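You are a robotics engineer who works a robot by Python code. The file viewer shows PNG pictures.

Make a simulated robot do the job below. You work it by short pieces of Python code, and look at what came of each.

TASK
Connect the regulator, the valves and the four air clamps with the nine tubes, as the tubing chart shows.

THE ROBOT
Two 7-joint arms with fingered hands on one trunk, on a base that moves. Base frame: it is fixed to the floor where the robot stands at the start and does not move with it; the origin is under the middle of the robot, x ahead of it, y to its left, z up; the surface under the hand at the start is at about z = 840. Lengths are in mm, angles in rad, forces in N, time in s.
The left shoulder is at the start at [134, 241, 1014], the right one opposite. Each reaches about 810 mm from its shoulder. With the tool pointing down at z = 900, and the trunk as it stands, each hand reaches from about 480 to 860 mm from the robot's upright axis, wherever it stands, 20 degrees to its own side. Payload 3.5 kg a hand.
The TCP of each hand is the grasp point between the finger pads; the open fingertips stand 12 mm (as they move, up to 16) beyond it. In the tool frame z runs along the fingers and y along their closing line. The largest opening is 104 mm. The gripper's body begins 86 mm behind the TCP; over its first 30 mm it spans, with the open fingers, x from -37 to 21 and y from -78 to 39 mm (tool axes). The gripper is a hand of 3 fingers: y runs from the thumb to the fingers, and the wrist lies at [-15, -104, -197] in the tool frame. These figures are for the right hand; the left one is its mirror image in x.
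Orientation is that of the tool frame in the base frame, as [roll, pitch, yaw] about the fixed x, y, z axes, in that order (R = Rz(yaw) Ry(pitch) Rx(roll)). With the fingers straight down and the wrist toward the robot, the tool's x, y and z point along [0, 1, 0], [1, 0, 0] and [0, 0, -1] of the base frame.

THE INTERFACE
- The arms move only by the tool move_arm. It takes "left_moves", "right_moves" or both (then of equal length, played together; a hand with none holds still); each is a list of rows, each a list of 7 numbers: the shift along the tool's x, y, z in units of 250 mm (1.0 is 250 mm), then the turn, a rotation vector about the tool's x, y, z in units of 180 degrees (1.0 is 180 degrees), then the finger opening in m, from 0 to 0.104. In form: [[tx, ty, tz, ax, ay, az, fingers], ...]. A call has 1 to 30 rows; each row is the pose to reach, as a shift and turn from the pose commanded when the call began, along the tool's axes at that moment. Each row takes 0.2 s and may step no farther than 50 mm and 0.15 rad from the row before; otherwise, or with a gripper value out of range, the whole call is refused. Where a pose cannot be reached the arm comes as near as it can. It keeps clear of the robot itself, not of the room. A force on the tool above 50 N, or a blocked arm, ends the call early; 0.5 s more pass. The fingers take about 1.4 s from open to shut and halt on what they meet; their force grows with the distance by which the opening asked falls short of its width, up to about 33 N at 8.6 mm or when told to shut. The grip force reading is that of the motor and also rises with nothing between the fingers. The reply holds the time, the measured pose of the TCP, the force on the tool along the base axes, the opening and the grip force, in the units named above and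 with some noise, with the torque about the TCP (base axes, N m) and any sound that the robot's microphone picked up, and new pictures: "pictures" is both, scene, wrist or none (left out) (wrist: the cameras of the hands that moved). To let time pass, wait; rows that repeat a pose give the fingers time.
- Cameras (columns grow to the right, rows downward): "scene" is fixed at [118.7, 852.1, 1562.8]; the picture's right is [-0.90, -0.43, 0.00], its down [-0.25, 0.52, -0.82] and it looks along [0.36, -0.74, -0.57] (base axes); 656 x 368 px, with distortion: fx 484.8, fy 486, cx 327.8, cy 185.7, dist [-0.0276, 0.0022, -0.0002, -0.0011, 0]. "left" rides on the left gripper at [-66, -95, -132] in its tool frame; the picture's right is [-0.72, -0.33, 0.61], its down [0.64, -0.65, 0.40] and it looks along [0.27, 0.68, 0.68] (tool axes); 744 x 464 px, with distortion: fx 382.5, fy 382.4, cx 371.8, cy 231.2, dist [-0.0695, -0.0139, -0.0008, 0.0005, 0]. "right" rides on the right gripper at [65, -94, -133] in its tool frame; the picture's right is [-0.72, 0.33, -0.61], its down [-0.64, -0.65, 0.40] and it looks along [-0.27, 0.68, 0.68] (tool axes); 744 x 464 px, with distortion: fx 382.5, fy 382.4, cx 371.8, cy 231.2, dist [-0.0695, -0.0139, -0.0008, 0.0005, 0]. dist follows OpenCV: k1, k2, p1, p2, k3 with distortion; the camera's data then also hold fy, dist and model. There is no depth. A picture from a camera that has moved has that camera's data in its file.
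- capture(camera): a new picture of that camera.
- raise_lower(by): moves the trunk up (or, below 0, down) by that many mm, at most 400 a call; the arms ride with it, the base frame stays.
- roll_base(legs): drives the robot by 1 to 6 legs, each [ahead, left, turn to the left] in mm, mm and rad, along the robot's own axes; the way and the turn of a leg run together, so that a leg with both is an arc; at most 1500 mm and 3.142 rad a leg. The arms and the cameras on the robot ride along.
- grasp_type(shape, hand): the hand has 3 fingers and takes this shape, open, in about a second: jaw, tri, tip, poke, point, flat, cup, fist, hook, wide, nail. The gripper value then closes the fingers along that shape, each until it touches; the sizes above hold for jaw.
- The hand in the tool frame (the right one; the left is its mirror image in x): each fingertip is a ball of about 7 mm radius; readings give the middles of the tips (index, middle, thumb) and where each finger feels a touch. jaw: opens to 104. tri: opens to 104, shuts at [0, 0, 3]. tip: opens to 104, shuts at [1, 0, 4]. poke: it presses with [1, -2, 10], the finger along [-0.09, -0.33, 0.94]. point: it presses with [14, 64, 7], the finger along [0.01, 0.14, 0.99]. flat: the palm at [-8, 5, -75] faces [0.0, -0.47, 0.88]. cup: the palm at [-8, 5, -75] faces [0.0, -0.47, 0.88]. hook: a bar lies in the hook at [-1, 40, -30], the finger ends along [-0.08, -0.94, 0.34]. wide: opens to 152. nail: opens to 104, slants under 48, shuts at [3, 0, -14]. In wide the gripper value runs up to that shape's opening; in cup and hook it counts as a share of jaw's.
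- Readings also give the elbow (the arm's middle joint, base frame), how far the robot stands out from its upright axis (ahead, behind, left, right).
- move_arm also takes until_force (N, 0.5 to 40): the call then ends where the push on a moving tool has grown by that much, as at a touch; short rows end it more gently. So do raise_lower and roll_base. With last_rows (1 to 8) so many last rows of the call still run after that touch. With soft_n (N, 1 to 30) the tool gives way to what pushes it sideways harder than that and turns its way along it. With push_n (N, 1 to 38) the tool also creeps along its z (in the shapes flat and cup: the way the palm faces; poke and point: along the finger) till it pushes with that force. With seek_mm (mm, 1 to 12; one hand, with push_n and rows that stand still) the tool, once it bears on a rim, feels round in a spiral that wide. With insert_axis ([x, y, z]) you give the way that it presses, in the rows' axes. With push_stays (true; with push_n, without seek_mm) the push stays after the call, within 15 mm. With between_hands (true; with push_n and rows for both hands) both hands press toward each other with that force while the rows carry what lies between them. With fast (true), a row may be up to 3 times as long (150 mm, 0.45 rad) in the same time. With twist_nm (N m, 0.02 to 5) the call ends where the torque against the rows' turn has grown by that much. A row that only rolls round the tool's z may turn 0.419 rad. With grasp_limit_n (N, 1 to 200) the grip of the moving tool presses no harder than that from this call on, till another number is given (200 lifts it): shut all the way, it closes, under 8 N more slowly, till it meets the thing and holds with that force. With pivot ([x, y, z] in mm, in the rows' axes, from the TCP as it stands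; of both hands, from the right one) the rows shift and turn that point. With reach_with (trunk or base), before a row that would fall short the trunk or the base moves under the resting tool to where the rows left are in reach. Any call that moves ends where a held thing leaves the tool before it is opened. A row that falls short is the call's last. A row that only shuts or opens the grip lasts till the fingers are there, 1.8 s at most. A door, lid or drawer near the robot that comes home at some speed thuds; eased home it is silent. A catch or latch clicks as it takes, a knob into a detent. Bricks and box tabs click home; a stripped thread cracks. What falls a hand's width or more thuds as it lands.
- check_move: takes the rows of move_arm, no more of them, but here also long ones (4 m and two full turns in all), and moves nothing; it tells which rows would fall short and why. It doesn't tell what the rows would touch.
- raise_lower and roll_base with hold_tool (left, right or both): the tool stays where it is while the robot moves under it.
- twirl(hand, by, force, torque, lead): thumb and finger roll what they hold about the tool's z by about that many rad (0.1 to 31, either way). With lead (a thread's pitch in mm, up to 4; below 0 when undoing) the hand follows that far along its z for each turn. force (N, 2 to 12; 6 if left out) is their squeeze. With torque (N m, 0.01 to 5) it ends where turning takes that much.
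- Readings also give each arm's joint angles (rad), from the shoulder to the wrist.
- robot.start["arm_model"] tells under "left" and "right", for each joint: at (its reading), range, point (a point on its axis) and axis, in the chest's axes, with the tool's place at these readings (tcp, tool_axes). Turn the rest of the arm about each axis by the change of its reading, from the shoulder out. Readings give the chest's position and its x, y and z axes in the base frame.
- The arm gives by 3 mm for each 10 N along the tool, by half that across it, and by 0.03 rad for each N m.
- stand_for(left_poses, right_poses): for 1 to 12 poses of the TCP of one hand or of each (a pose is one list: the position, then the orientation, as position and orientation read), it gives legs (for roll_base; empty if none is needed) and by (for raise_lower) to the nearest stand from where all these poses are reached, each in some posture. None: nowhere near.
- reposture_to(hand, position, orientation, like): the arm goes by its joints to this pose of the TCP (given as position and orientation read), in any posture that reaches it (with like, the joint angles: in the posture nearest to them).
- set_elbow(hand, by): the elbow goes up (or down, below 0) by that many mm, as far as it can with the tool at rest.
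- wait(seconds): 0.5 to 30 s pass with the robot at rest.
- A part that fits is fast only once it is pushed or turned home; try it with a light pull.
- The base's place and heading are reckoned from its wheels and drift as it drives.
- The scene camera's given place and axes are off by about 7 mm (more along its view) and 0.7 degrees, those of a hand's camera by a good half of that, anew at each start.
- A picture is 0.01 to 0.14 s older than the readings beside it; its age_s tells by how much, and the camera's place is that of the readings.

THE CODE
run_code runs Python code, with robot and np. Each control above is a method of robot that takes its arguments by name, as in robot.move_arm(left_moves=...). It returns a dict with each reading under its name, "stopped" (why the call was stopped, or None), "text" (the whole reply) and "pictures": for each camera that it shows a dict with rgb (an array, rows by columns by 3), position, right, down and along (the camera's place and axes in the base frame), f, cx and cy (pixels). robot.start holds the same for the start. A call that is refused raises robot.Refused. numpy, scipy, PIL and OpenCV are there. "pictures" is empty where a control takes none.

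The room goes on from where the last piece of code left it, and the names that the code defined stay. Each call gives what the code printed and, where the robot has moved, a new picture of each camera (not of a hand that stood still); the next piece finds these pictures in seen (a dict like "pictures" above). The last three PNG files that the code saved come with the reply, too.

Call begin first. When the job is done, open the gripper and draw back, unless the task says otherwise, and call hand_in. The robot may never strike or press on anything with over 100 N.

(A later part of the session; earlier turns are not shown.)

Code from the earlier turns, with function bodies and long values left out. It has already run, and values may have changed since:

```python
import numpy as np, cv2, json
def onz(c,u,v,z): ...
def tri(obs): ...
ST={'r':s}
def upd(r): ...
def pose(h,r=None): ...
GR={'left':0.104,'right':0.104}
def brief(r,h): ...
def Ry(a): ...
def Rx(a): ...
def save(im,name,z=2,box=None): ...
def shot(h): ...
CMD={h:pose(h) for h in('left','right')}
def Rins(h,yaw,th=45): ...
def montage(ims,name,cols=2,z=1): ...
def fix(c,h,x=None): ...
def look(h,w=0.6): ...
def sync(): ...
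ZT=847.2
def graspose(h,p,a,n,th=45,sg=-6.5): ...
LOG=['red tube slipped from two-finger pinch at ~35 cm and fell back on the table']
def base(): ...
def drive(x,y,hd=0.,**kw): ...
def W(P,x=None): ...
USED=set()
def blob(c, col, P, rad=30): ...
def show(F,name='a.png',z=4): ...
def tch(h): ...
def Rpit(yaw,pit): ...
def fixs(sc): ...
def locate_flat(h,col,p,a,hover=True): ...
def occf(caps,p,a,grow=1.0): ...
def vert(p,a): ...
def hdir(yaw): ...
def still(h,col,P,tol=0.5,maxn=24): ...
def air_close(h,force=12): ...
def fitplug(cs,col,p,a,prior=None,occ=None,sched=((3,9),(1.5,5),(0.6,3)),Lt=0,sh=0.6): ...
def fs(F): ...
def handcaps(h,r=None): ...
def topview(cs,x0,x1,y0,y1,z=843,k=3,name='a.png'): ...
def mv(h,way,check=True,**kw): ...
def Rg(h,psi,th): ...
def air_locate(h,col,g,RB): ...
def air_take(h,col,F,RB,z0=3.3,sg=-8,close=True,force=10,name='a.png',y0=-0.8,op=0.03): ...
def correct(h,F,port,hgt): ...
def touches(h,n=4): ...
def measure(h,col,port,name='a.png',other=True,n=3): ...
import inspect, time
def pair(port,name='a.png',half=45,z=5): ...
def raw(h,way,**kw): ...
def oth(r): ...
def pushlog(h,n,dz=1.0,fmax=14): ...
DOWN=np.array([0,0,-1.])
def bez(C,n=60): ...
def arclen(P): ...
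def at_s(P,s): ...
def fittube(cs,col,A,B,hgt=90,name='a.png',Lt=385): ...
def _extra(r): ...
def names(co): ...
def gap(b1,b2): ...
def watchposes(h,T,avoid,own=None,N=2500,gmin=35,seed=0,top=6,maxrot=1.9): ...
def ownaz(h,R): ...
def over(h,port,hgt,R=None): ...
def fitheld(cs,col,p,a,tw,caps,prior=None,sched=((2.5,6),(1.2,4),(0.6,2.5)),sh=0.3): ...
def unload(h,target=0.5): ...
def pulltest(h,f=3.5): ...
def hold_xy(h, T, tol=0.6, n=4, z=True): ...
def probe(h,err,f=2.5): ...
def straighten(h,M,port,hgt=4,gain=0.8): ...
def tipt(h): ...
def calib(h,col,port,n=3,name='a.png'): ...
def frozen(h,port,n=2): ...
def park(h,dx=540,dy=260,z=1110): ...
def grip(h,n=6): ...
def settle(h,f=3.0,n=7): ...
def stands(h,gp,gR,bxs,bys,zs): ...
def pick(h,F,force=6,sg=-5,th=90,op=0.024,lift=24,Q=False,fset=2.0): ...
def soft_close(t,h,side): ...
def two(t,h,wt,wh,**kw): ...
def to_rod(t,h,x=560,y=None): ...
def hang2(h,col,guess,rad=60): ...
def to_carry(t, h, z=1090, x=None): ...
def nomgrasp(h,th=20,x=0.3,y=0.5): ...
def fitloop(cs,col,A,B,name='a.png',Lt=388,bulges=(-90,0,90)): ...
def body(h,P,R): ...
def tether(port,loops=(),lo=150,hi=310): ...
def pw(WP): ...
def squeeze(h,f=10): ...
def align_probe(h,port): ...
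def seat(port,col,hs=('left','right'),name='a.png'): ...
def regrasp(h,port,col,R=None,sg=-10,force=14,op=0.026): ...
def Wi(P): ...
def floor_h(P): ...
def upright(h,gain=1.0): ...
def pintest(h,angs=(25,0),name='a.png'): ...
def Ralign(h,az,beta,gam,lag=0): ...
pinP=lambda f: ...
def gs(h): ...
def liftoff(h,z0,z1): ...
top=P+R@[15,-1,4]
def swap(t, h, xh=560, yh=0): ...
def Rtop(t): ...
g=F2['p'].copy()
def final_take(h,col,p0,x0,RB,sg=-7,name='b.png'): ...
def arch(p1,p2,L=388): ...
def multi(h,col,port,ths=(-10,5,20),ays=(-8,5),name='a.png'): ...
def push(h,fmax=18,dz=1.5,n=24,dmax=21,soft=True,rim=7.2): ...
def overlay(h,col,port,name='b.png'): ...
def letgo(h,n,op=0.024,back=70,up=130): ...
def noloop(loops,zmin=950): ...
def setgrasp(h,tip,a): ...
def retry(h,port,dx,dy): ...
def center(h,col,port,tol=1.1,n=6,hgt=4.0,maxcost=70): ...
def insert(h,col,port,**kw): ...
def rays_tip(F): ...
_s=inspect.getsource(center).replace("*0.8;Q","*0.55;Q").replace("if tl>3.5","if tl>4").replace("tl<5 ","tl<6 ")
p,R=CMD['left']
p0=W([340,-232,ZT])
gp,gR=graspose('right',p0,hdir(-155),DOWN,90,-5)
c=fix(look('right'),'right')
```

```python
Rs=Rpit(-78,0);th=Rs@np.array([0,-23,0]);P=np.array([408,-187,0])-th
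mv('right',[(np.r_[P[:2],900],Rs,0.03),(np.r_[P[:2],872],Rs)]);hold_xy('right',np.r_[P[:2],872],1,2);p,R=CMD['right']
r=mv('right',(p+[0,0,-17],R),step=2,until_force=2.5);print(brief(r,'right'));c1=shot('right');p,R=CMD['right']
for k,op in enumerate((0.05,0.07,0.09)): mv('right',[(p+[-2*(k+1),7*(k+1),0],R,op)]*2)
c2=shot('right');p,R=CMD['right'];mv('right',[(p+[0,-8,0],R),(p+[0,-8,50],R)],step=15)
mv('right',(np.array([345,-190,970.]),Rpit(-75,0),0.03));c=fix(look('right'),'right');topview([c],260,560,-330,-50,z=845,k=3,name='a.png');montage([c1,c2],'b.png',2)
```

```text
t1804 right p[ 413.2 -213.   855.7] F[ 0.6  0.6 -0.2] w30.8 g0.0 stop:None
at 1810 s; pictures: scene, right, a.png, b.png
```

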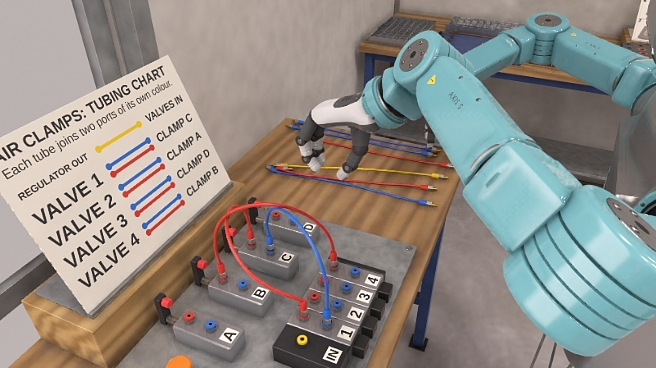

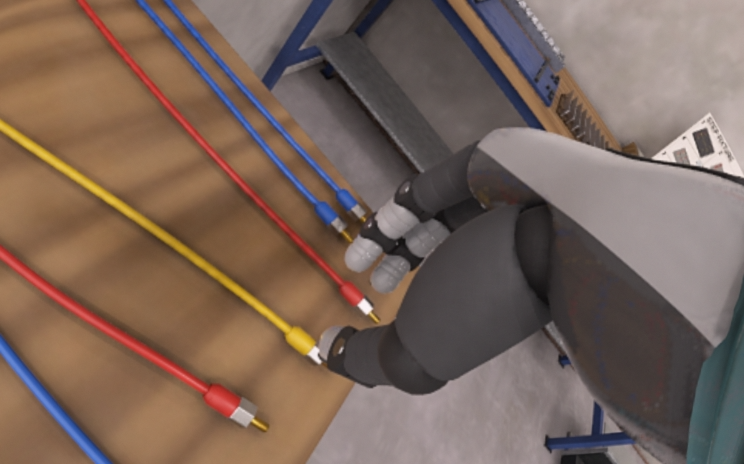

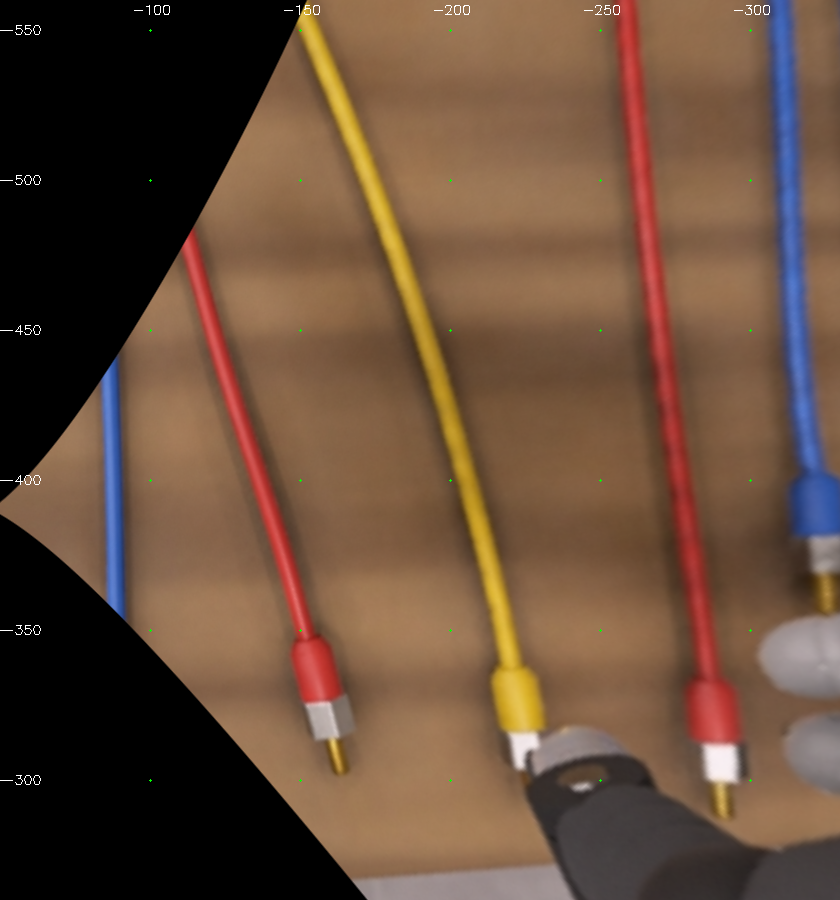

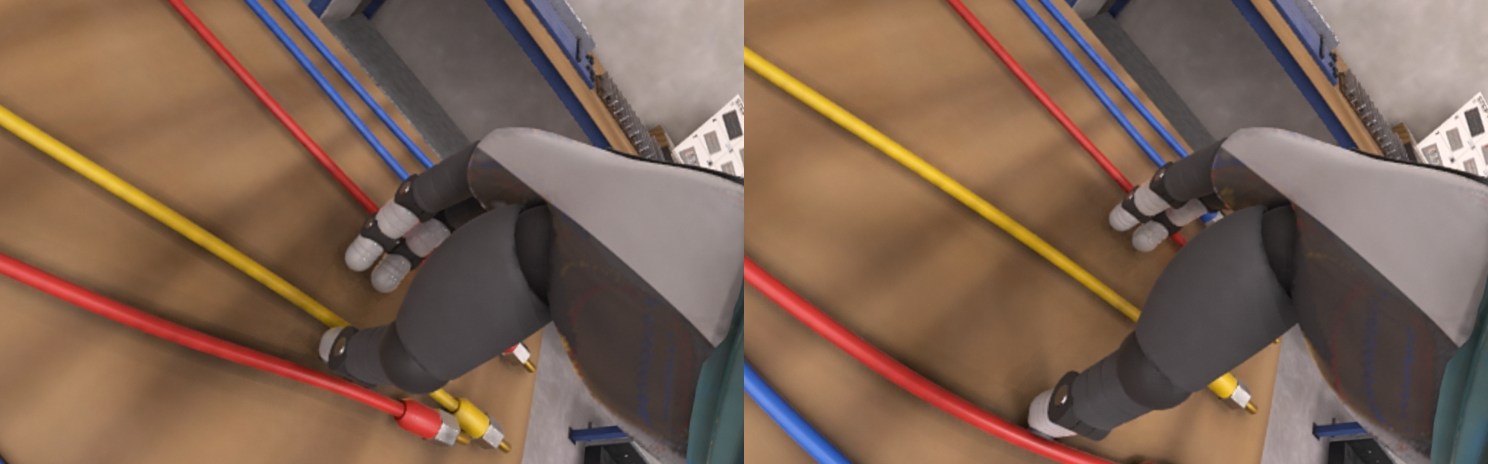

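```python
F=locate_flat('right','r',np.array([327,-157,ZT]),hdir(-166));show(F,'b.png');assert F['cost']<25
T=pick('right',F);assert T is not None and np.nanmean(T[:,2])<5.3
def aligned_hoist(h,pin0,hang,bxy,az0):
    m=1 if h=='right' else -1;pin0=np.array(pin0,float);hang=np.array(hang,float)
    def P(be,az,f,L): return np.r_[pin0+(hang-pin0)*f-hdir(az)[:2]*L*np.cos(np.radians(be)),850+L*np.sin(np.radians(be))]
    def go(p,az,be,ga):
        mv(h,(p,Ralign(h,az,be,ga)),step=10,astep=0.05);print(gs(h),end=' | ')
    L0=np.linalg.norm(CMD[h][0][:2]-pin0);az1=az0+(m*60-az0)*0.45
    go(P(9,az0+m*6,0,L0+3),az0+m*6,12,5);go(P(20,az1,0.03,max(L0,398)),az1,26,25)
    drive(*bxy,hold_tool=h)
    go(P(40,m*55,.25,405),m*55,46,50);go(P(58,m*60,.55,410),m*60,63,76);go(P(76,m*60,.85,408),m*60,78,92);go(np.r_[hang-[0,m*10],1258],m*60,88,100)
    liftoff(h,1275,1365)
aligned_hoist('right',(720,-75),(555,-108),(-110,-40),13)
mv('left',([470,100,1120],Rins('left',-85,45)))
P,R=pose('right');top=P+R@[15,-1,4];c,g=hang2('left','r',top-[0,0,400],50);g=g-[0,0,9];print(top,g)
```

```text
p[ 326.1 -157.2  847.4] a[-55.6 -14.    0.2] cost 4.4 off[0.0] dr[0.2] b[0.95]
t1817 right p[ 330.2 -155.9  852.2] F[ 1.  -0.8  0.6] w24.9 g0 [ 330.7 -156.6  850.8]
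z 852.1 F 0.7 | z 852.0 F 2.6 | [None, None, [4.3, -23.5, 11.1]]
t1820 right p[ 331.1 -154.4  852.6] F[-0.5  1.2  4.3] w7.5 g5.
touch  [[8.8, 6.0, 5.9], [-9.3, 6.0, 5.6], [-2.0, -8.9, 5.9]] tips [[8.4, 11.0, 3.7], [-8.9, 11.8, 4.3], [-0.5, -14.8, 4.0]] w 7.4 7.4
Traceback (most recent call last):
  File "code214", line 3, in <module>
    T=pick('right',F);assert T is not None and np.nanmean(T[:,2])<5.3
                             ^^^^^^^^^^^^^^^^^^^^^^^^^^^^^^^^^^^^^^^^
AssertionError
at 1823 s; pictures: scene, right, b.png
```

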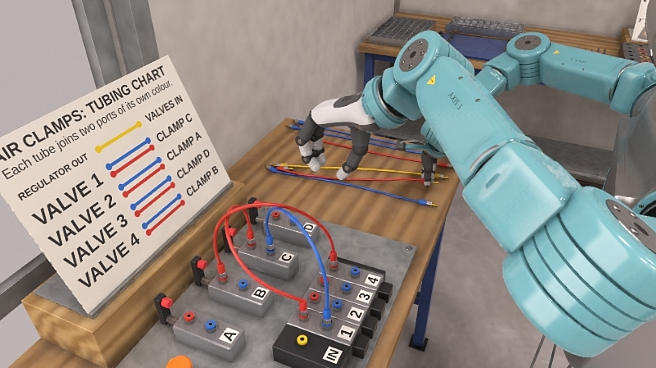

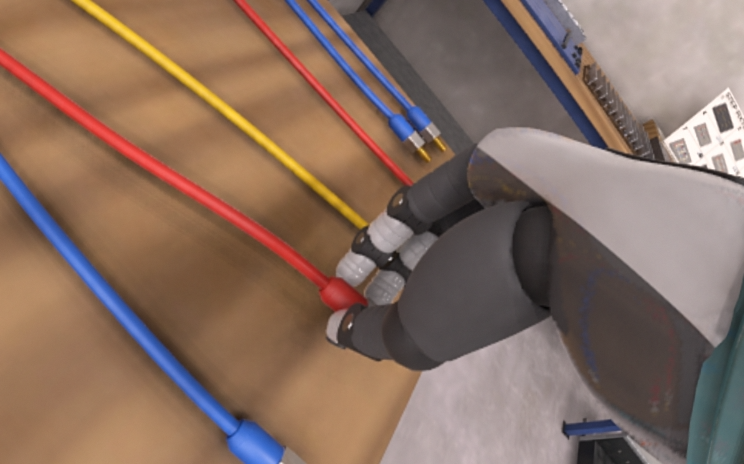

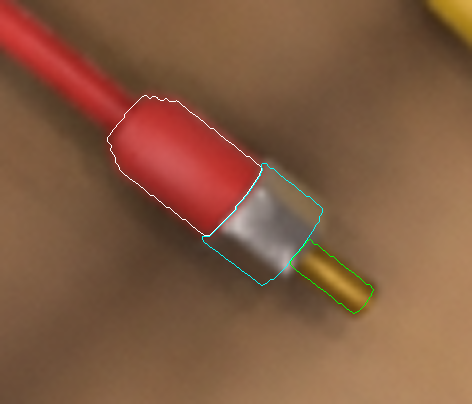

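```python
def settle(h,f=2.5,n=8):
    for i in range(n):
        r=raw(h,[CMD[h]]*4) if i==0 else r
        Fz=r[h+'_mean force'][2];T=r.get(h+'_touch') or [None]*3;fin=(T[0] is not None) or (T[1] is not None);thb=T[2] is not None
        print('z %.1f F %.1f %s'%(pose(h)[0][2],Fz,''.join('-' if t is None else 'o' for t in T)),end=' | ')
        if (Fz>f and fin and thb) or Fz>f+3.5: break
        p,R=CMD[h];rot=0
        if Fz>1.2 and thb and not fin: rot=1.3
        if Fz>1.2 and fin and not thb: rot=-1.3
        r=raw(h,[(p+[0,0,-0.8],R@Rx(rot))]*4)
    print()
def repick(h,force=6):
    p,R=CMD[h];r=mv(h,(p+[0,0,-30],R),step=1.5,until_force=3);p,R=CMD[h];mv(h,[(p,R,0.024),(p,R,0.024)],strict=False)
    settle(h,2.5,10);p,R=CMD[h];r=mv(h,[(p,R,0.0),(p,R,0.0)],grasp_limit_n=force);print(brief(r,h)[:62]);mv(h,(p+[0,0,24],R),step=8);return grip(h,4)
T=repick('right')
```

```text
z 852.5 F -0.0 --- | z 852.4 F 0.3 --- | z 851.6 F 2.2 --o | Traceback (most recent call last):
  File "code215", line 16, in <module>
    T=repick('right')
  File "code215", line 15, in repick
    settle(h,2.5,10);p,R=CMD[h];r=mv(h,[(p,R,0.0),(p,R,0.0)],grasp_limit_n=force);print(brief(r,h)[:62]);mv(h,(p+[0,0,24],R),step=8);return grip(h,4)
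    ~~~~~~^^^^^^^^^^
  File "code215", line 5, in settle
    Fz=r[h+'_mean force'][2];T=r.get(h+'_touch') or [None]*3;fin=(T[0] is not None) or (T[1] is not None);thb=T[2] is not None
       ~^^^^^^^^^^^^^^^^^
KeyError: 'right_mean force'
at 1832 s; pictures: scene, right
```

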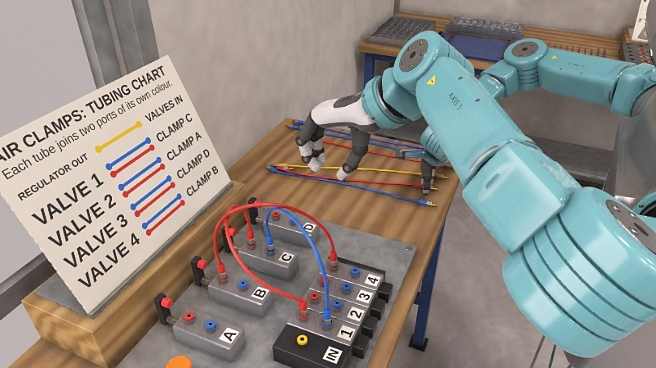

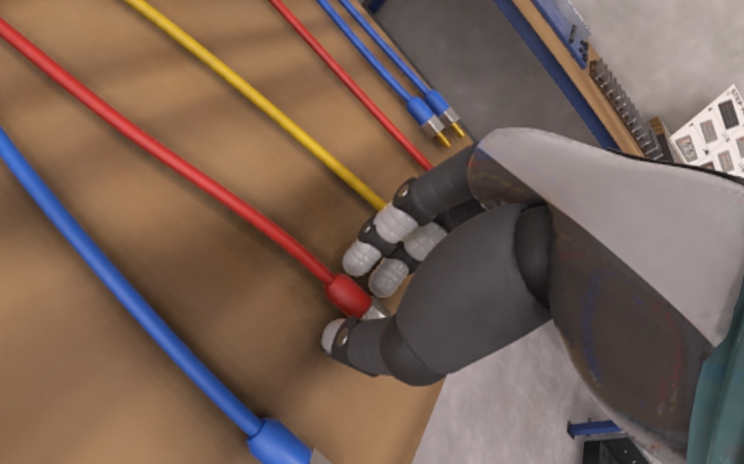

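```python
def mforce(h):
    r=ST['r']
    if h+'_mean force' not in r: r=upd(robot.wait(seconds=.5))
    return np.array(r[h+'_mean force'])
def settle(h,f=2.5,n=8):
    raw(h,[CMD[h]]*4)
    for i in range(n):
        Fz=mforce(h)[2];T=ST['r'].get(h+'_touch') or [None]*3;fin=(T[0] is not None) or (T[1] is not None);thb=T[2] is not None
        print('z %.1f F %.1f %s'%(pose(h)[0][2],Fz,''.join('-' if t is None else 'o' for t in T)),end=' | ')
        if (Fz>f and fin and thb) or Fz>f+3.5: break
        p,R=CMD[h];rot=0
        if Fz>1.2 and thb and not fin: rot=1.3
        if Fz>1.2 and fin and not thb: rot=-1.3
        raw(h,[(p+[0,0,-0.8],R@Rx(rot))]*4)
    print()
h='right';settle(h,2.5,10);p,R=CMD[h];r=mv(h,[(p,R,0.0),(p,R,0.0)],grasp_limit_n=6);print(brief(r,h)[:62]);mv(h,(p+[0,0,24],R),step=8);T=grip(h,4)
```

```text
z 851.7 F 1.2 o-o | z 851.7 F 2.5 ooo | 
t1835 right p[ 330.6 -155.7  852.2] F[ 0.8 -0.1  3.7] w8.3 g6.
touch  [[8.6, 5.0, 4.8], [-8.0, 6.0, 5.9], [-0.1, -9.0, 3.9]] tips [[9.1, 10.1, 3.6], [-7.2, 11.2, 3.3], [0.5, -14.3, 3.0]] w 8.8 8.8
at 1838 s; pictures: scene, right
```

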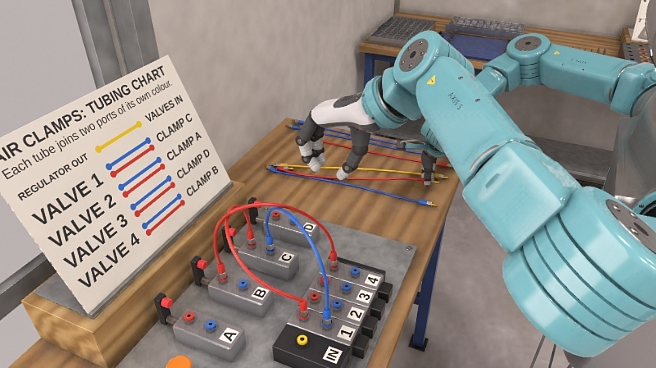

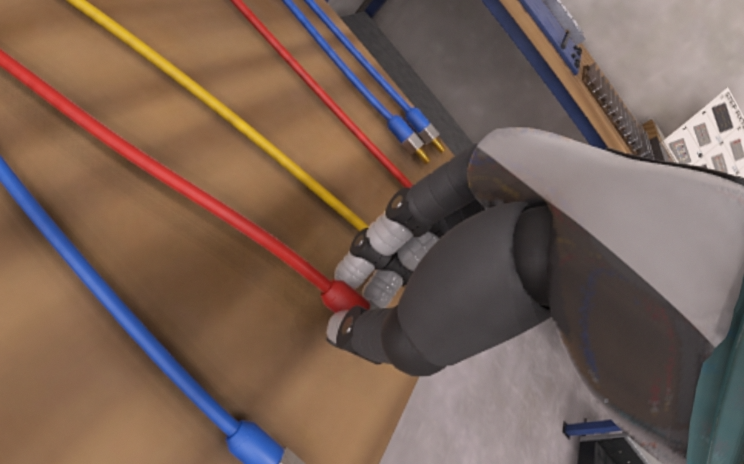

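```python
def aligned_hoist(h,pin0,hang,bxy,az0):
    m=1 if h=='right' else -1;pin0=np.array(pin0,float);hang=np.array(hang,float)
    def P(be,az,f,L): return np.r_[pin0+(hang-pin0)*f-hdir(az)[:2]*L*np.cos(np.radians(be)),850+L*np.sin(np.radians(be))]
    def go(p,az,be,ga):
        mv(h,(p,Ralign(h,az,be,ga)),step=10,astep=0.05);print(gs(h),end=' | ')
    L0=np.linalg.norm(CMD[h][0][:2]-pin0);az1=az0+(m*60-az0)*0.45
    go(P(9,az0+m*6,0,L0+3),az0+m*6,14,5);go(P(20,az1,0.03,max(L0,398)),az1,28,25)
    drive(*bxy,hold_tool=h)
    go(P(40,m*55,.25,405),m*55,47,50);go(P(58,m*60,.55,410),m*60,64,76);go(P(76,m*60,.85,408),m*60,79,92);go(np.r_[hang-[0,m*10],1258],m*60,88,100)
    liftoff(h,1275,1365)
aligned_hoist('right',(720,-75),(555,-108),(-110,-40),13)
mv('left',([470,100,1120],Rins('left',-85,45)))
P,R=pose('right');top=P+R@[15,-1,4];c,g=hang2('left','r',top-[0,0,400],50);g=g-[0,0,9];print(top,g)
```

```text
z [5.2, 6.0, 4.3] w7.8 | z [4.5, 5.5, 4.5] w9.3 | base [-111.5, -36.4, 0.006] None []
z [4.4, 5.5, 4.4] w9.8 | z [4.9, 6.3, 5.7] w6.6 | z [4.5, 6.1, 4.2] w9.2 | z [5.1, 4.3, 4.6] w9.0 | z [4.7, 6.1, 5.3] w7.9
[ 558.6 -119.8 1349.3] [ 562.1 -117.3  937.2]
at 1874 s; pictures: scene, right, left
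```

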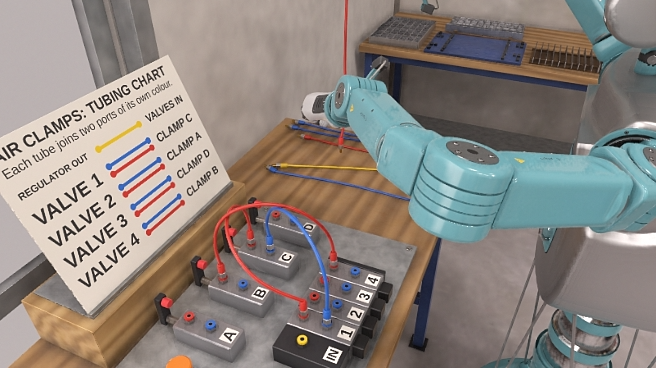

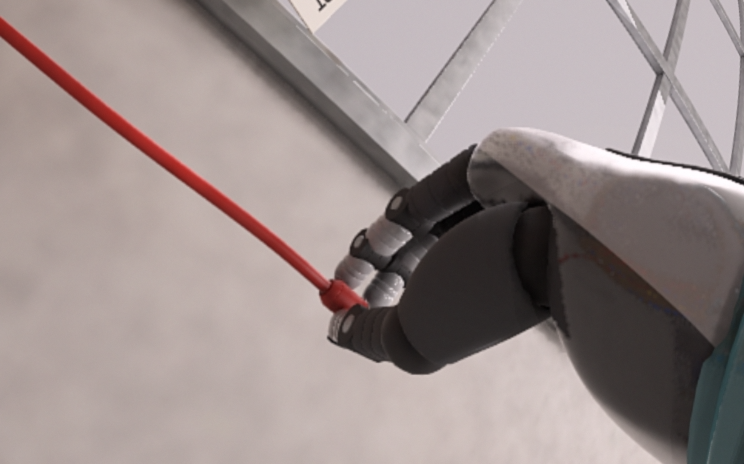

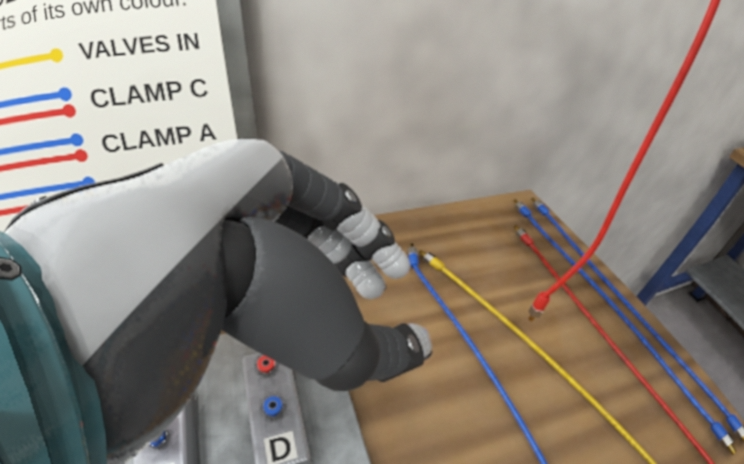

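```python
F=air_locate('left','r',g,-90)
F2=air_take('left','r',F,Rg('left',0,20),close=False);show(F2,'b.png');print(gs('right'))
assert F2['cost']<15
soft_close('left','right',-1);c1=shot('left')
```

```text
hang [0.3, 0.3] p[ 563.2 -118.1  936.7] a[ -0.2  -0.2 -57.3] cost 26.6 off[0.2, 0.2] dr[-0.1 -0.1] b[0.59, 0.66]
3 views p[ 564.2 -119.6  935.6] a[ -0.2  -0.2 -57.3] cost 27.9 off[0.6, 0.4, 0.7] dr[-0.1 -0.  -0.2] b[0.6, 0.68, 0.01]
near p[ 564.4 -117.8  935.9] a[  0.1   0.  -57.3] cost 0.4 off[0.0] dr[-0.4] b[8320.14]
nudge [1.1 1.5 1.1]
z [4.8, 6.5, 4.7] w6.6
t1891 [[-6.1, 6.2, 2.9], [4.9, 7.1, 6.4], [-0.4, -5.2, 3.5]] g2.0 w9.7 T[-0.02, 0.01, 0.02] t1891 [[8.6, 4.6, 5.6], [-7.4, 5.1, 6.3], [0.7, -8.4, 4.5]] g6.2 w6.6 T[0.02, -0.03, -0.03]
t1893 [[-5.7, 6.8, 2.6], [6.6, 8.2, 9.2], [0.3, -4.6, 2.6]] g2.4 w9.2 T[-0.03, 0.02, -0.02]
t1894 [[-6.4, 7.8, 3.8], [5.8, 7.1, 9.4], [-0.4, -5.3, 3.0]] g4.5 w6.8 T[-0.01, 0.01, -0.01]
t1895 [[-6.4, 7.2, 3.2], [6.1, 7.2, 7.7], [0.0, -5.2, 2.9]] g10.3 w6.7 T[0.04, 0.01, -0.01]
t1895 [[8.4, 5.3, 5.3], [-9.1, 4.8, 6.3], [0.0, -7.8, 5.1]] g6.2 w8.3 T[0.03, -0.03, 0.0]
at 1895 s; pictures: scene, right, left, b.png
```

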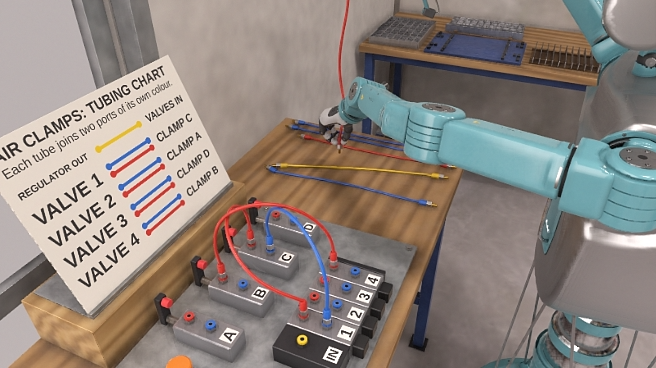

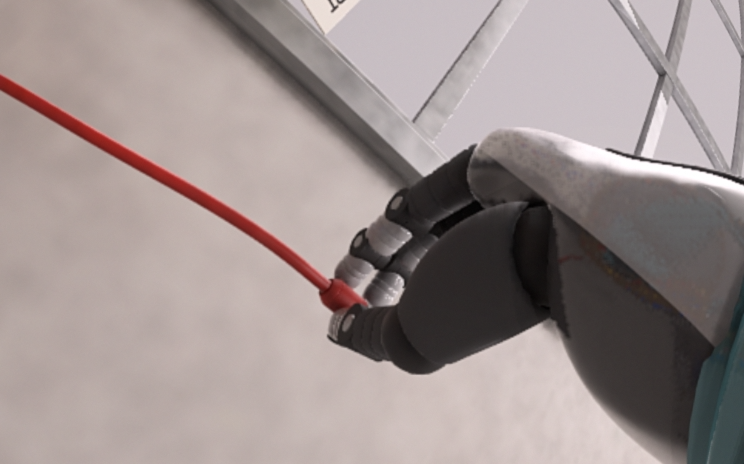

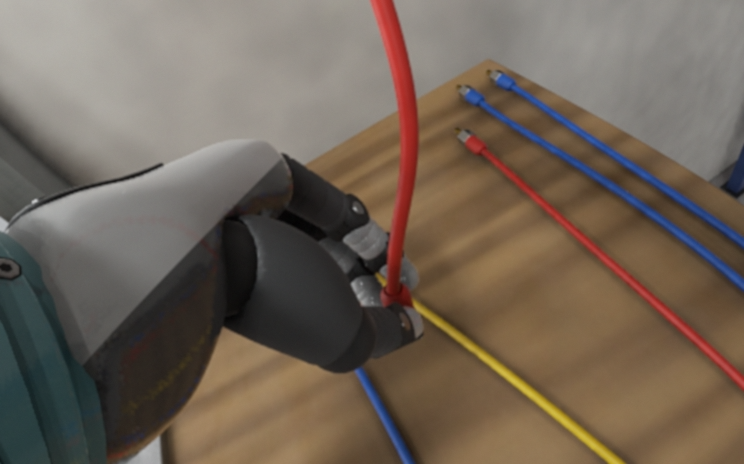

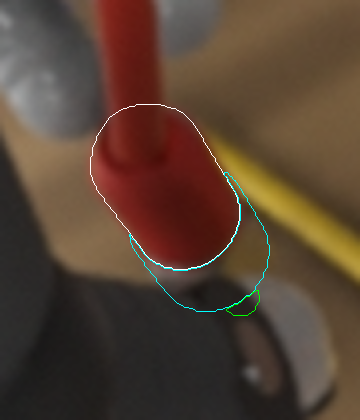

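```python
def swap(t,h,xh=560,yh=0):
    m=1 if t=='left' else -1;f=lambda p:np.array([xh+p[0],yh+m*p[1],p[2]],float)
    S=[((-15,50,990),Rg(t,0,18),(-10,-140,1325),70,62),((-10,100,1080),Ry(-5)@Rg(t,0,10),(-10,-230,1260),48,45),((-5,130,1190),Ry(-15)@Rg(t,0,-10),(-10,-240,1160),20,20),
       ((10,110,1270),Ry(-20)@Rg(t,0,-22),(-5,-175,1030),-20,0),((20,100,1280),Rtop(t),(-5,-110,990),-38,0),((30,95,1285),Rtop(t),(-4,-18,940),-62,0)]
    for pt,Rt,ph,be,ga in S:
        two(t,h,(f(pt),Rt),(f(ph),Ralign(h,90*m,be,ga)),step=12,astep=0.06);print(gs(t),'|',gs(h))
        if not ST['r'].get(h+'_touch') or not ST['r'].get(t+'_touch'): raise RuntimeError('lost')
    p,R=CMD[h];mv(h,[(p,R,0.034),(p,R,0.034)],strict=False);mv(h,(p+[0,-m*50,25],R),step=12);upd(robot.wait(seconds=2))
def retake(h,col,g,th=18):
    m=1 if h=='right' else -1;F=air_locate(h,col,g,90*m);RB=Rg(h,0,th);n=np.array([0,m,0.]);gp=F['p']+[0,0,7]-RB@np.array([0.3*m,-0.8,3.3])
    mv(h,[(gp-n*75+[0,0,10],RB,0.032),(gp-n*40,RB)]);c3=still(h,col,F['p']+[0,0,10],0.8,10);x0=F['p'][0]
    F2=fitplug([c3],col,F['p'],DOWN,lambda p,a:vert(p,a)+[(p[0]-x0)*3],sched=((3,9),(2,6),(0.6,3)));print('40 off',fs(F2));assert F2['cost']<40
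    gp=F2['p']+[0,0,7]-RB@np.array([0.3*m,-0.8,3.3]);mv(h,(CMD[h][0]+gp-pose(h)[0],RB),step=10)
    return final_take(h,col,F2['p'],x0,RB)
swap('left','right',560,-110)
c,g=hang2('right','r',np.array([554,-122,940.]),40);g=g-[0,0,9];print(g)
F2=retake('right','r',g)
```

```text
z [2.7, 7.9, 3.1] w7.2 | z [5.5, 5.6, 5.5] w8.2
z [2.0, 8.0, 2.8] w7.2 | z [4.4, 6.3, 5.0] w8.1
  ! left 38.6 0.131 stopped in row 9 (right hand): the held thing left the tool; the commanded pose is now the measured one ['left_touch: [[-7.6, 6.7, 1.7], [4.7, 6.4, 8.3], [-0.1, -5.9, 2.9]]', "left joints allow a turn about the tool's z of: [1.222, -0.873]", "right joints allow a turn about the tool's z of: [2.443, -1.745]", 'heard: thud', 'stopped in row 9 (right hand): the held thing left the tool; the commanded pose is now the measured one']
  ! right 34.8 0.222 stopped in row 9 (right hand): the held thing left the tool; the commanded pose is now the measured one ['left_touch: [[-7.6, 6.7, 1.7], [4.7, 6.4, 8.3], [-0.1, -5.9, 2.9]]', "left joints allow a turn about the tool's z of: [1.222, -0.873]", "right joints allow a turn about the tool's z of: [2.443, -1.745]", 'heard: thud', 'stopped in row 9 (right hand): the held thing left the tool; the commanded pose is now the measured one']
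Traceback (most recent call last):
  File "code219", line 16, in <module>
    swap('left','right',560,-110)
    ~~~~^^^^^^^^^^^^^^^^^^^^^^^^^
  File "code219", line 7, in swap
    two(t,h,(f(pt),Rt),(f(ph),Ralign(h,90*m,be,ga)),step=12,astep=0.06);print(gs(t),'|',gs(h))
    ~~~^^^^^^^^^^^^^^^^^^^^^^^^^^^^^^^^^^^^^^^^^^^^^^^^^^^^^^^^^^^^^^^^
  File "code158", line 2, in two
    def two(t,h,wt,wh,**kw): return go2(*((wt,wh) if t=='left' else (wh,wt)),**kw)
                                    ~~~^^^^^^^^^^^^^^^^^^^^^^^^^^^^^^^^^^^^^^^^^^^
  File "code79", line 29, in go2
    if r['stopped']: raise RuntimeError(r['stopped'])
                     ^^^^^^^^^^^^^^^^^^^^^^^^^^^^^^^^
RuntimeError: stopped in row 9 (right hand): the held thing left the tool; the commanded pose is now the measured one
at 1903 s; pictures: scene, right, left
```

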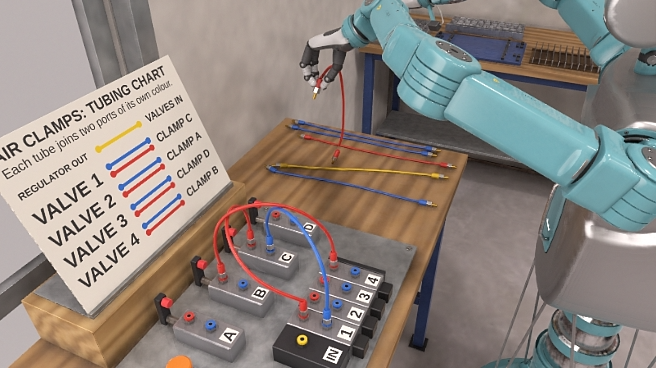

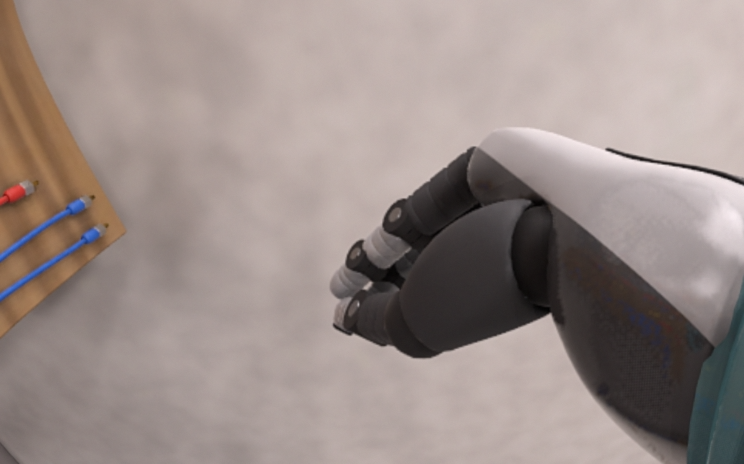

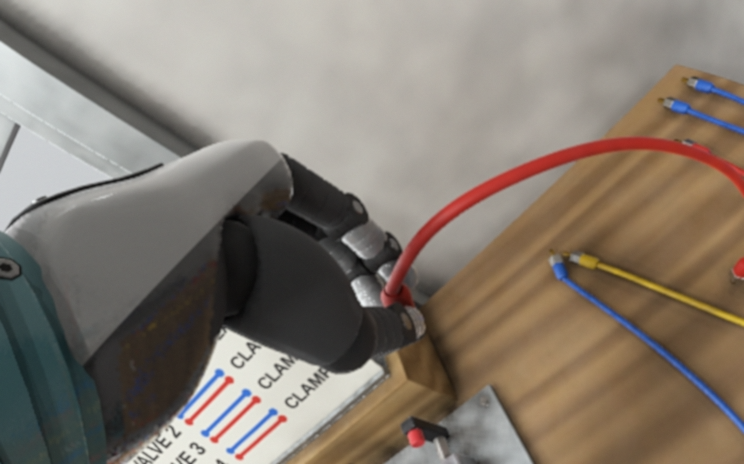

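```python
LOG.append('R3 second end slipped from right hand during turn-over, swung ~35 cm down on table')
sync();GR['right']=0.03;mv('right',(np.array([480,-420,1130.]),Rg('right',0,40),0.03))
drive(-110,-150,hold_tool='left')
c=fix(look('right'),'right');b=blob(c,'r',np.array([610,-180,850.]),45);print(onz(c,b[0],b[1],850),pose('left')[0])
mv('left',[(np.array([585,-60,1165.]),Ry(-15)@Rg('left',0,-12)),(np.array([592,-88,1175.]),Rtop('left'))],step=6,astep=0.04);c1=look('right')
liftoff('left',1185,1285);print(tch('left'));c2=look('right');montage([c1,c2],'a.png',2)
```

```text
base [-111.1, -143.5, 0.005] None []
[ 580.3 -149.7  850. ] [ 552.7   12.3 1153.4]
z [1.9, 6.1, 3.5] w6.4
t1929 [[-6.0, 7.3, 1.9], [5.1, 6.3, 6.1], [0.1, -4.7, 3.5]] g10.4 w6.4 T[0.03, 0.03, -0.02]
at 1930 s; pictures: scene, right, left, a.png
```

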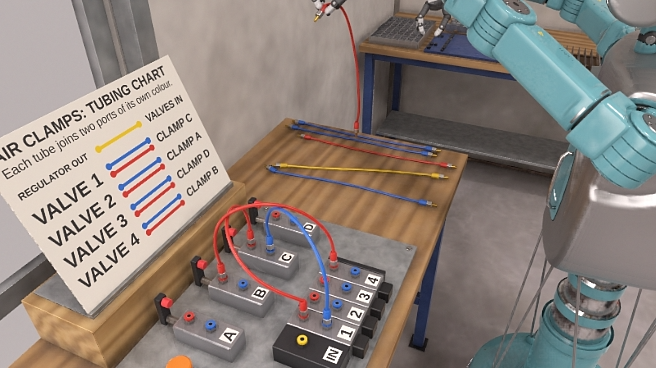

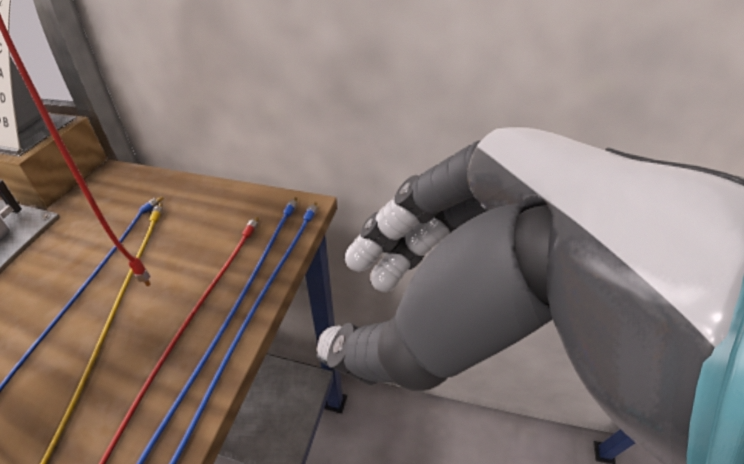

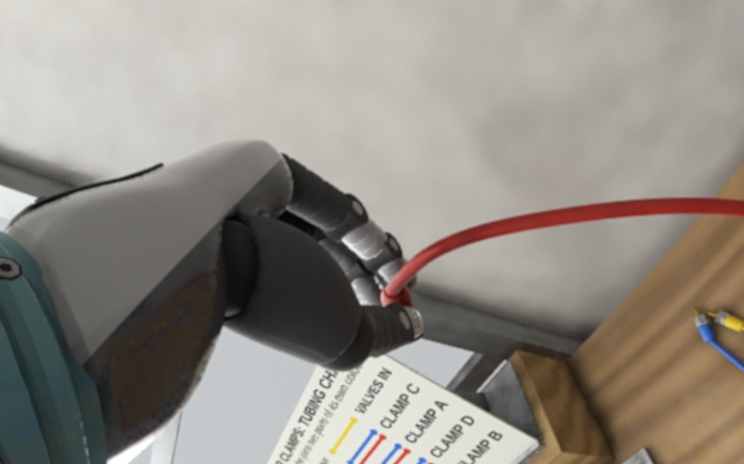

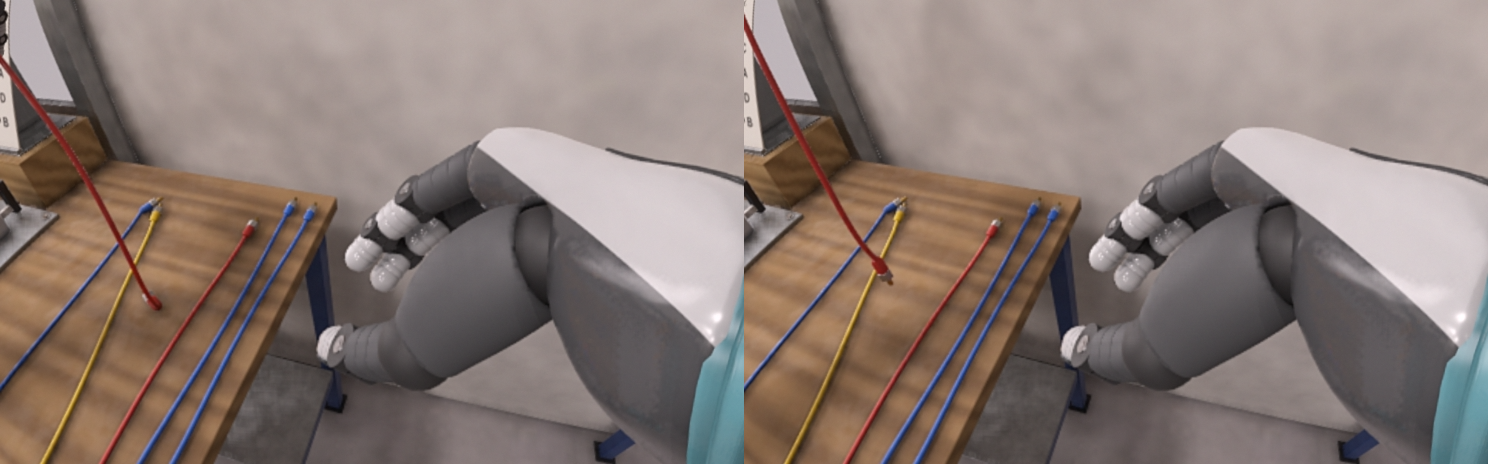

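```python
import inspect,time
print(pose('left'),pose('right'),base())
```

```text
(array([ 590.8,  -86.1, 1285.2]), array([[-0.1,  0.9,  0.3],
       [ 0.9, -0. ,  0.4],
       [ 0.4,  0.3, -0.9]])) (array([ 478.9, -532.2, 1129.2]), array([[ 0. ,  1. ,  0. ],
       [ 0.8, -0. ,  0.6],
       [ 0.6,  0. , -0.8]])) [-111.1 -143.7    0. ]
at 1930 s; pictures: none, as the robot has not moved
```

```python
print(gs('left'))
c=fix(look('right'),'right');sc=fixs(shot('scene'))
bs=blob(sc,'r',np.array([560,-210,945.]),60);bc=blob(c,'r',np.array([560,-210,945.]),70);print(bs,bc)
P0,e=tri([(sc,bs[0],bs[1]),(c,bc[0],bc[1])]);print(P0,e)
save(c['rgb'],'a.png');save(sc['rgb'],'b.png')
```

```text
z [1.5, 6.1, 2.7] w6.4
(np.float64(357.0), np.float64(125.0), np.float64(8.245299095493994)) (np.float64(134.28), np.float64(265.48), np.float64(6.498479447439636))
[ 562.8 -222.6  945.4] [0.4, 0.4]
at 1931 s; pictures: scene, a.png, b.png
```

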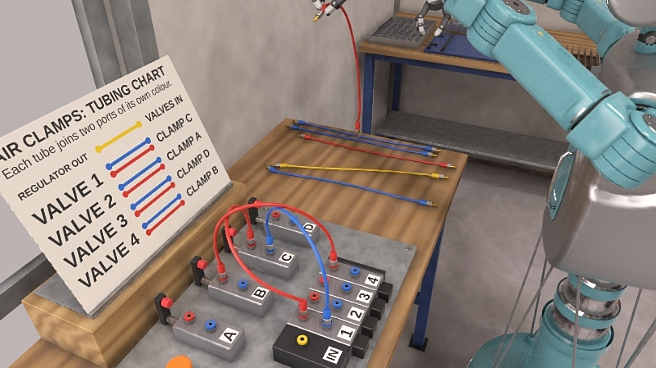

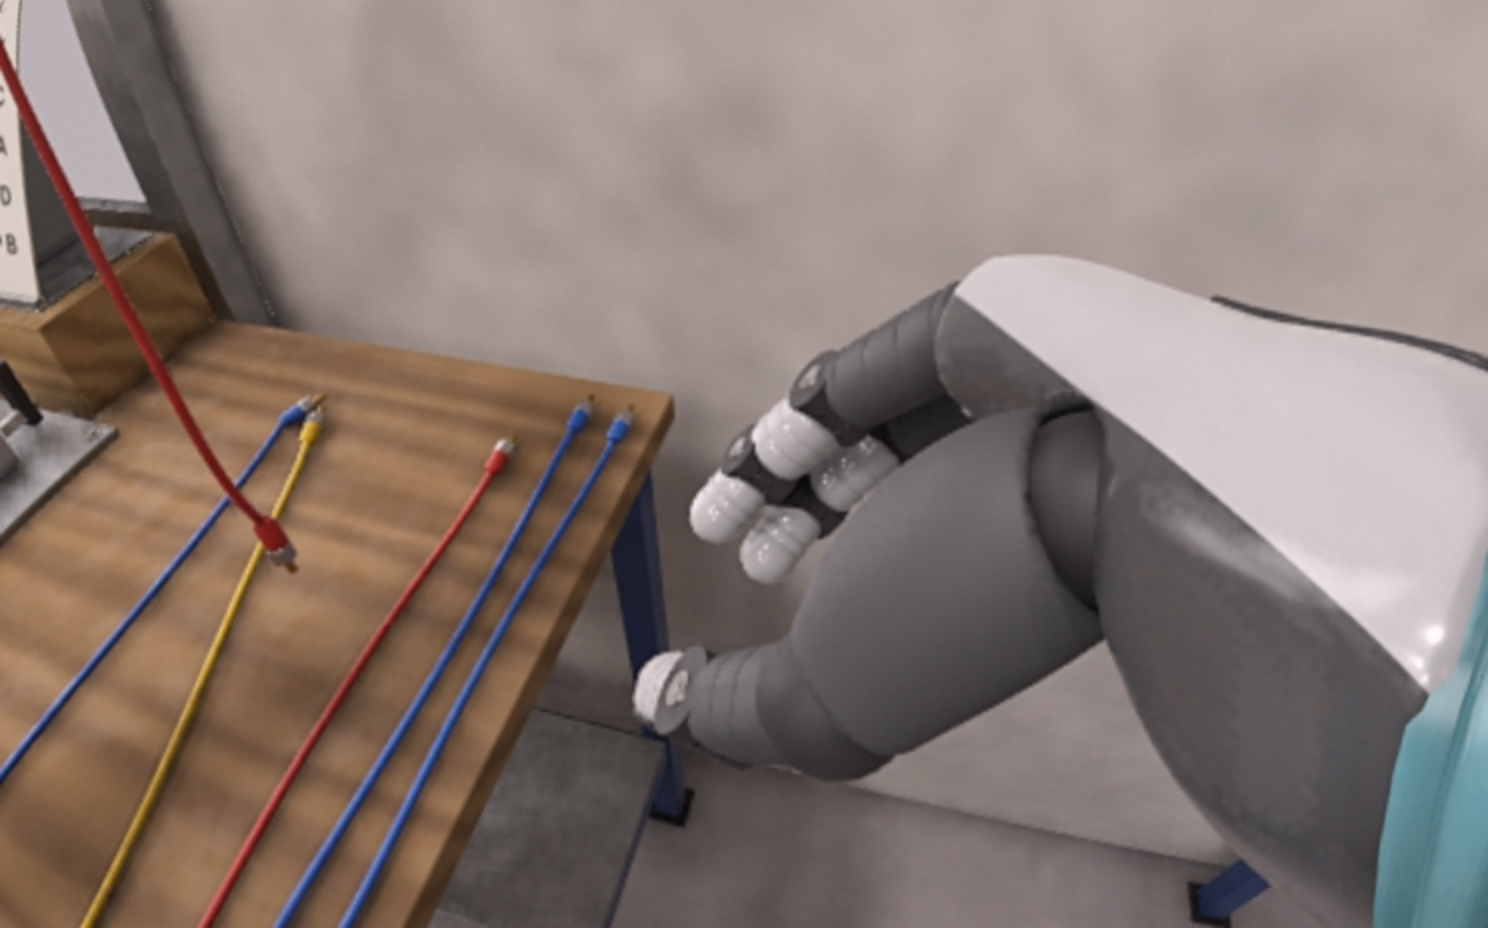

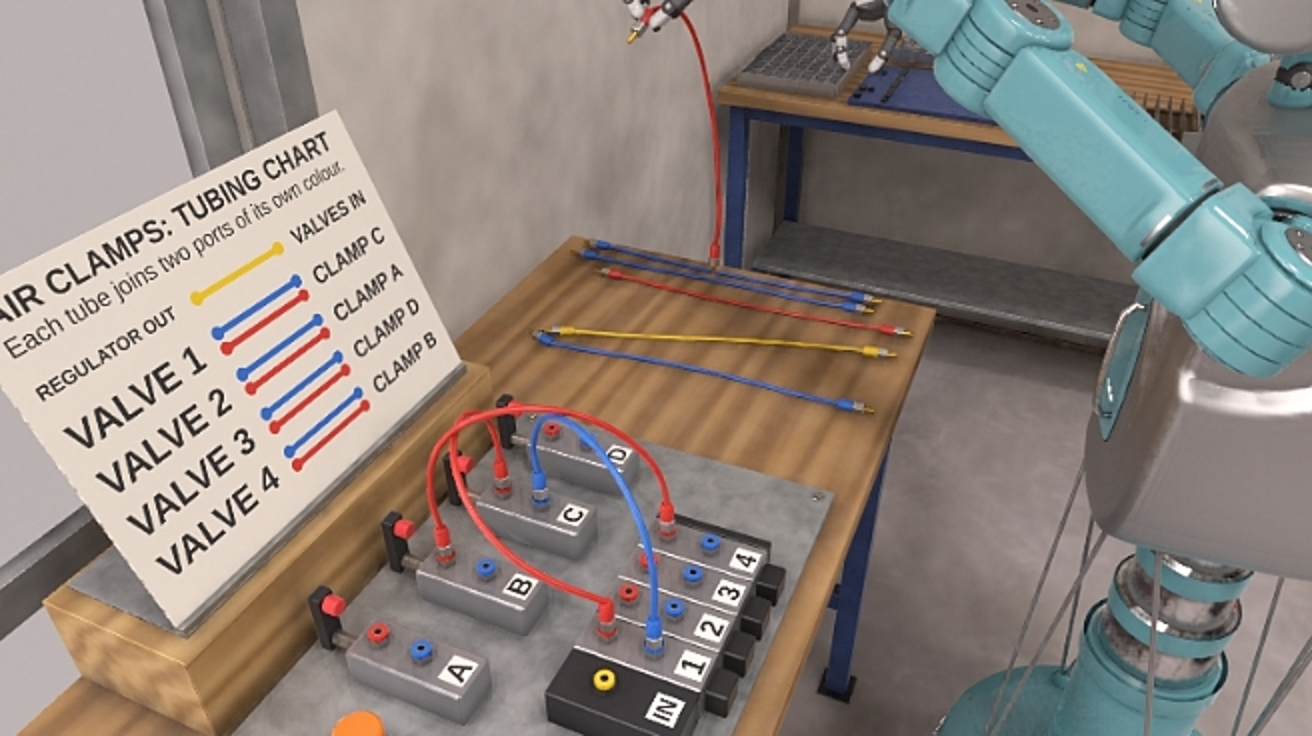

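```python
g=P0-[0,0,9]
F2=retake('right','r',g)
print(gs('left'))
```

```text
waited 24
hang [0.8, 0.8] p[ 560.9 -207.2  925.1] a[  0.3   0.1 -57.3] cost 6.2 off[0.4, 0.3] dr[-0.3 -0.4] b[0.38, 0.58]
40 off p[ 560.9 -205.4  924.2] a[  0.2  -0.2 -57.3] cost 0.4 off[0.0] dr[-0.1] b[0.25]
p[ 560.9 -205.3  926.4] a[  0.2  -0.2 -57.3] cost 0.6 off[0.0] dr[-0.2] b[0.0] [-0.2 -2.   2.6]
p[ 560.9 -204.8  927. ] a[  0.2  -0.2 -57.3] cost 0.7 off[0.0] dr[-0.2] b[0.0] [ 0.2  2.1 -0.6]
p[ 560.9 -204.8  925.7] a[  0.1  -0.2 -57.3] cost 0.6 off[0.0] dr[-0.2] b[0.0] [-0.7 -0.2 -3.6]
z [3.0, 7.1, 2.6] w7.5
at 1961 s; pictures: scene, right, b.png
```

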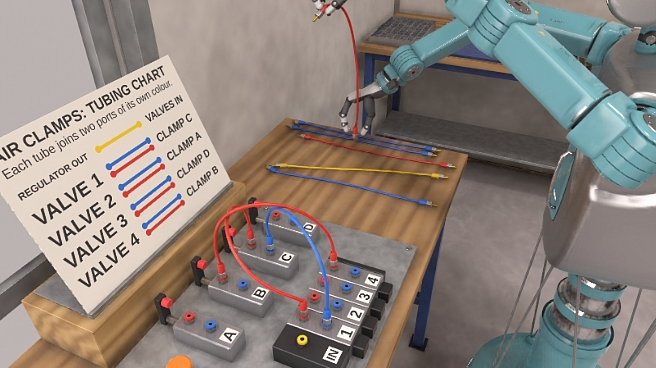

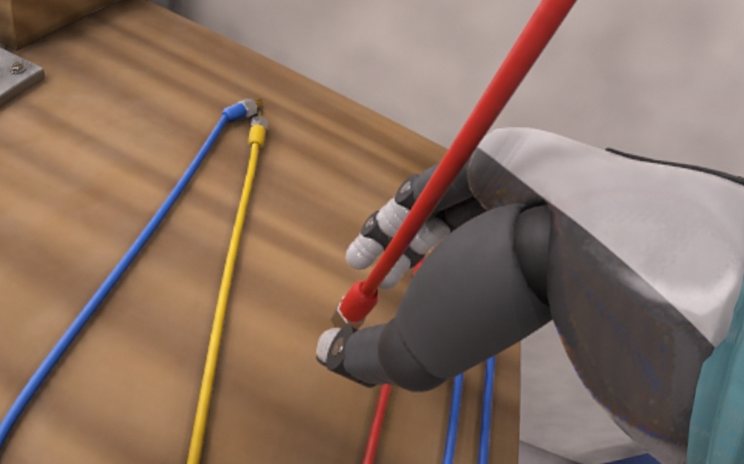

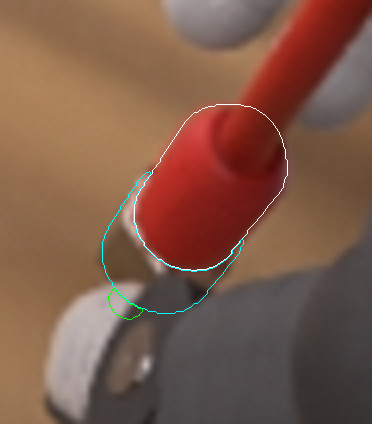

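```python
RB=Rg('right',0,18)
fc=fix(look('right',0.5),'right');p0=F2['p'];x0=p0[0]
F3=fitplug([fc],'r',p0,DOWN,lambda p,a:vert(p,a)+[(p[0]-x0)*3],occ=[occf(handcaps('right')[:3],p0,DOWN)],sched=((2,6),(1.5,5),(0.6,3)))
e=F3['p']+[0,0,7]-RB@np.array([0.3,-0.8,3.3])-pose('right')[0];print(fs(F3),e)
if np.linalg.norm(e)<3: air_close('right',10)
print(gs('left'),gs('right'))
```

```text
p[ 560.9 -205.7  924.8] a[  0.4  -0.1 -57.3] cost 0.6 off[0.0] dr[-0.1] b[0.0] [ 0.1 -1.4  1.4]
t1963 [[5.2, 5.0, -3.2], [-6.1, 7.3, 5.6], [-1.1, -5.3, 2.9]] g4.3 w1.9 T[-0.01, 0.03, 0.02]
t1964 [[5.9, 1.9, 1.9], [-6.0, 6.5, 3.9], [0.3, -3.3, 3.3]] g7.0 w2.2 T[-0.02, 0.0, -0.01]
z [3.2, 6.8, 2.9] w7.5 z [1.9, 3.9, 3.3] w2.2
at 1964 s; pictures: scene, right
```

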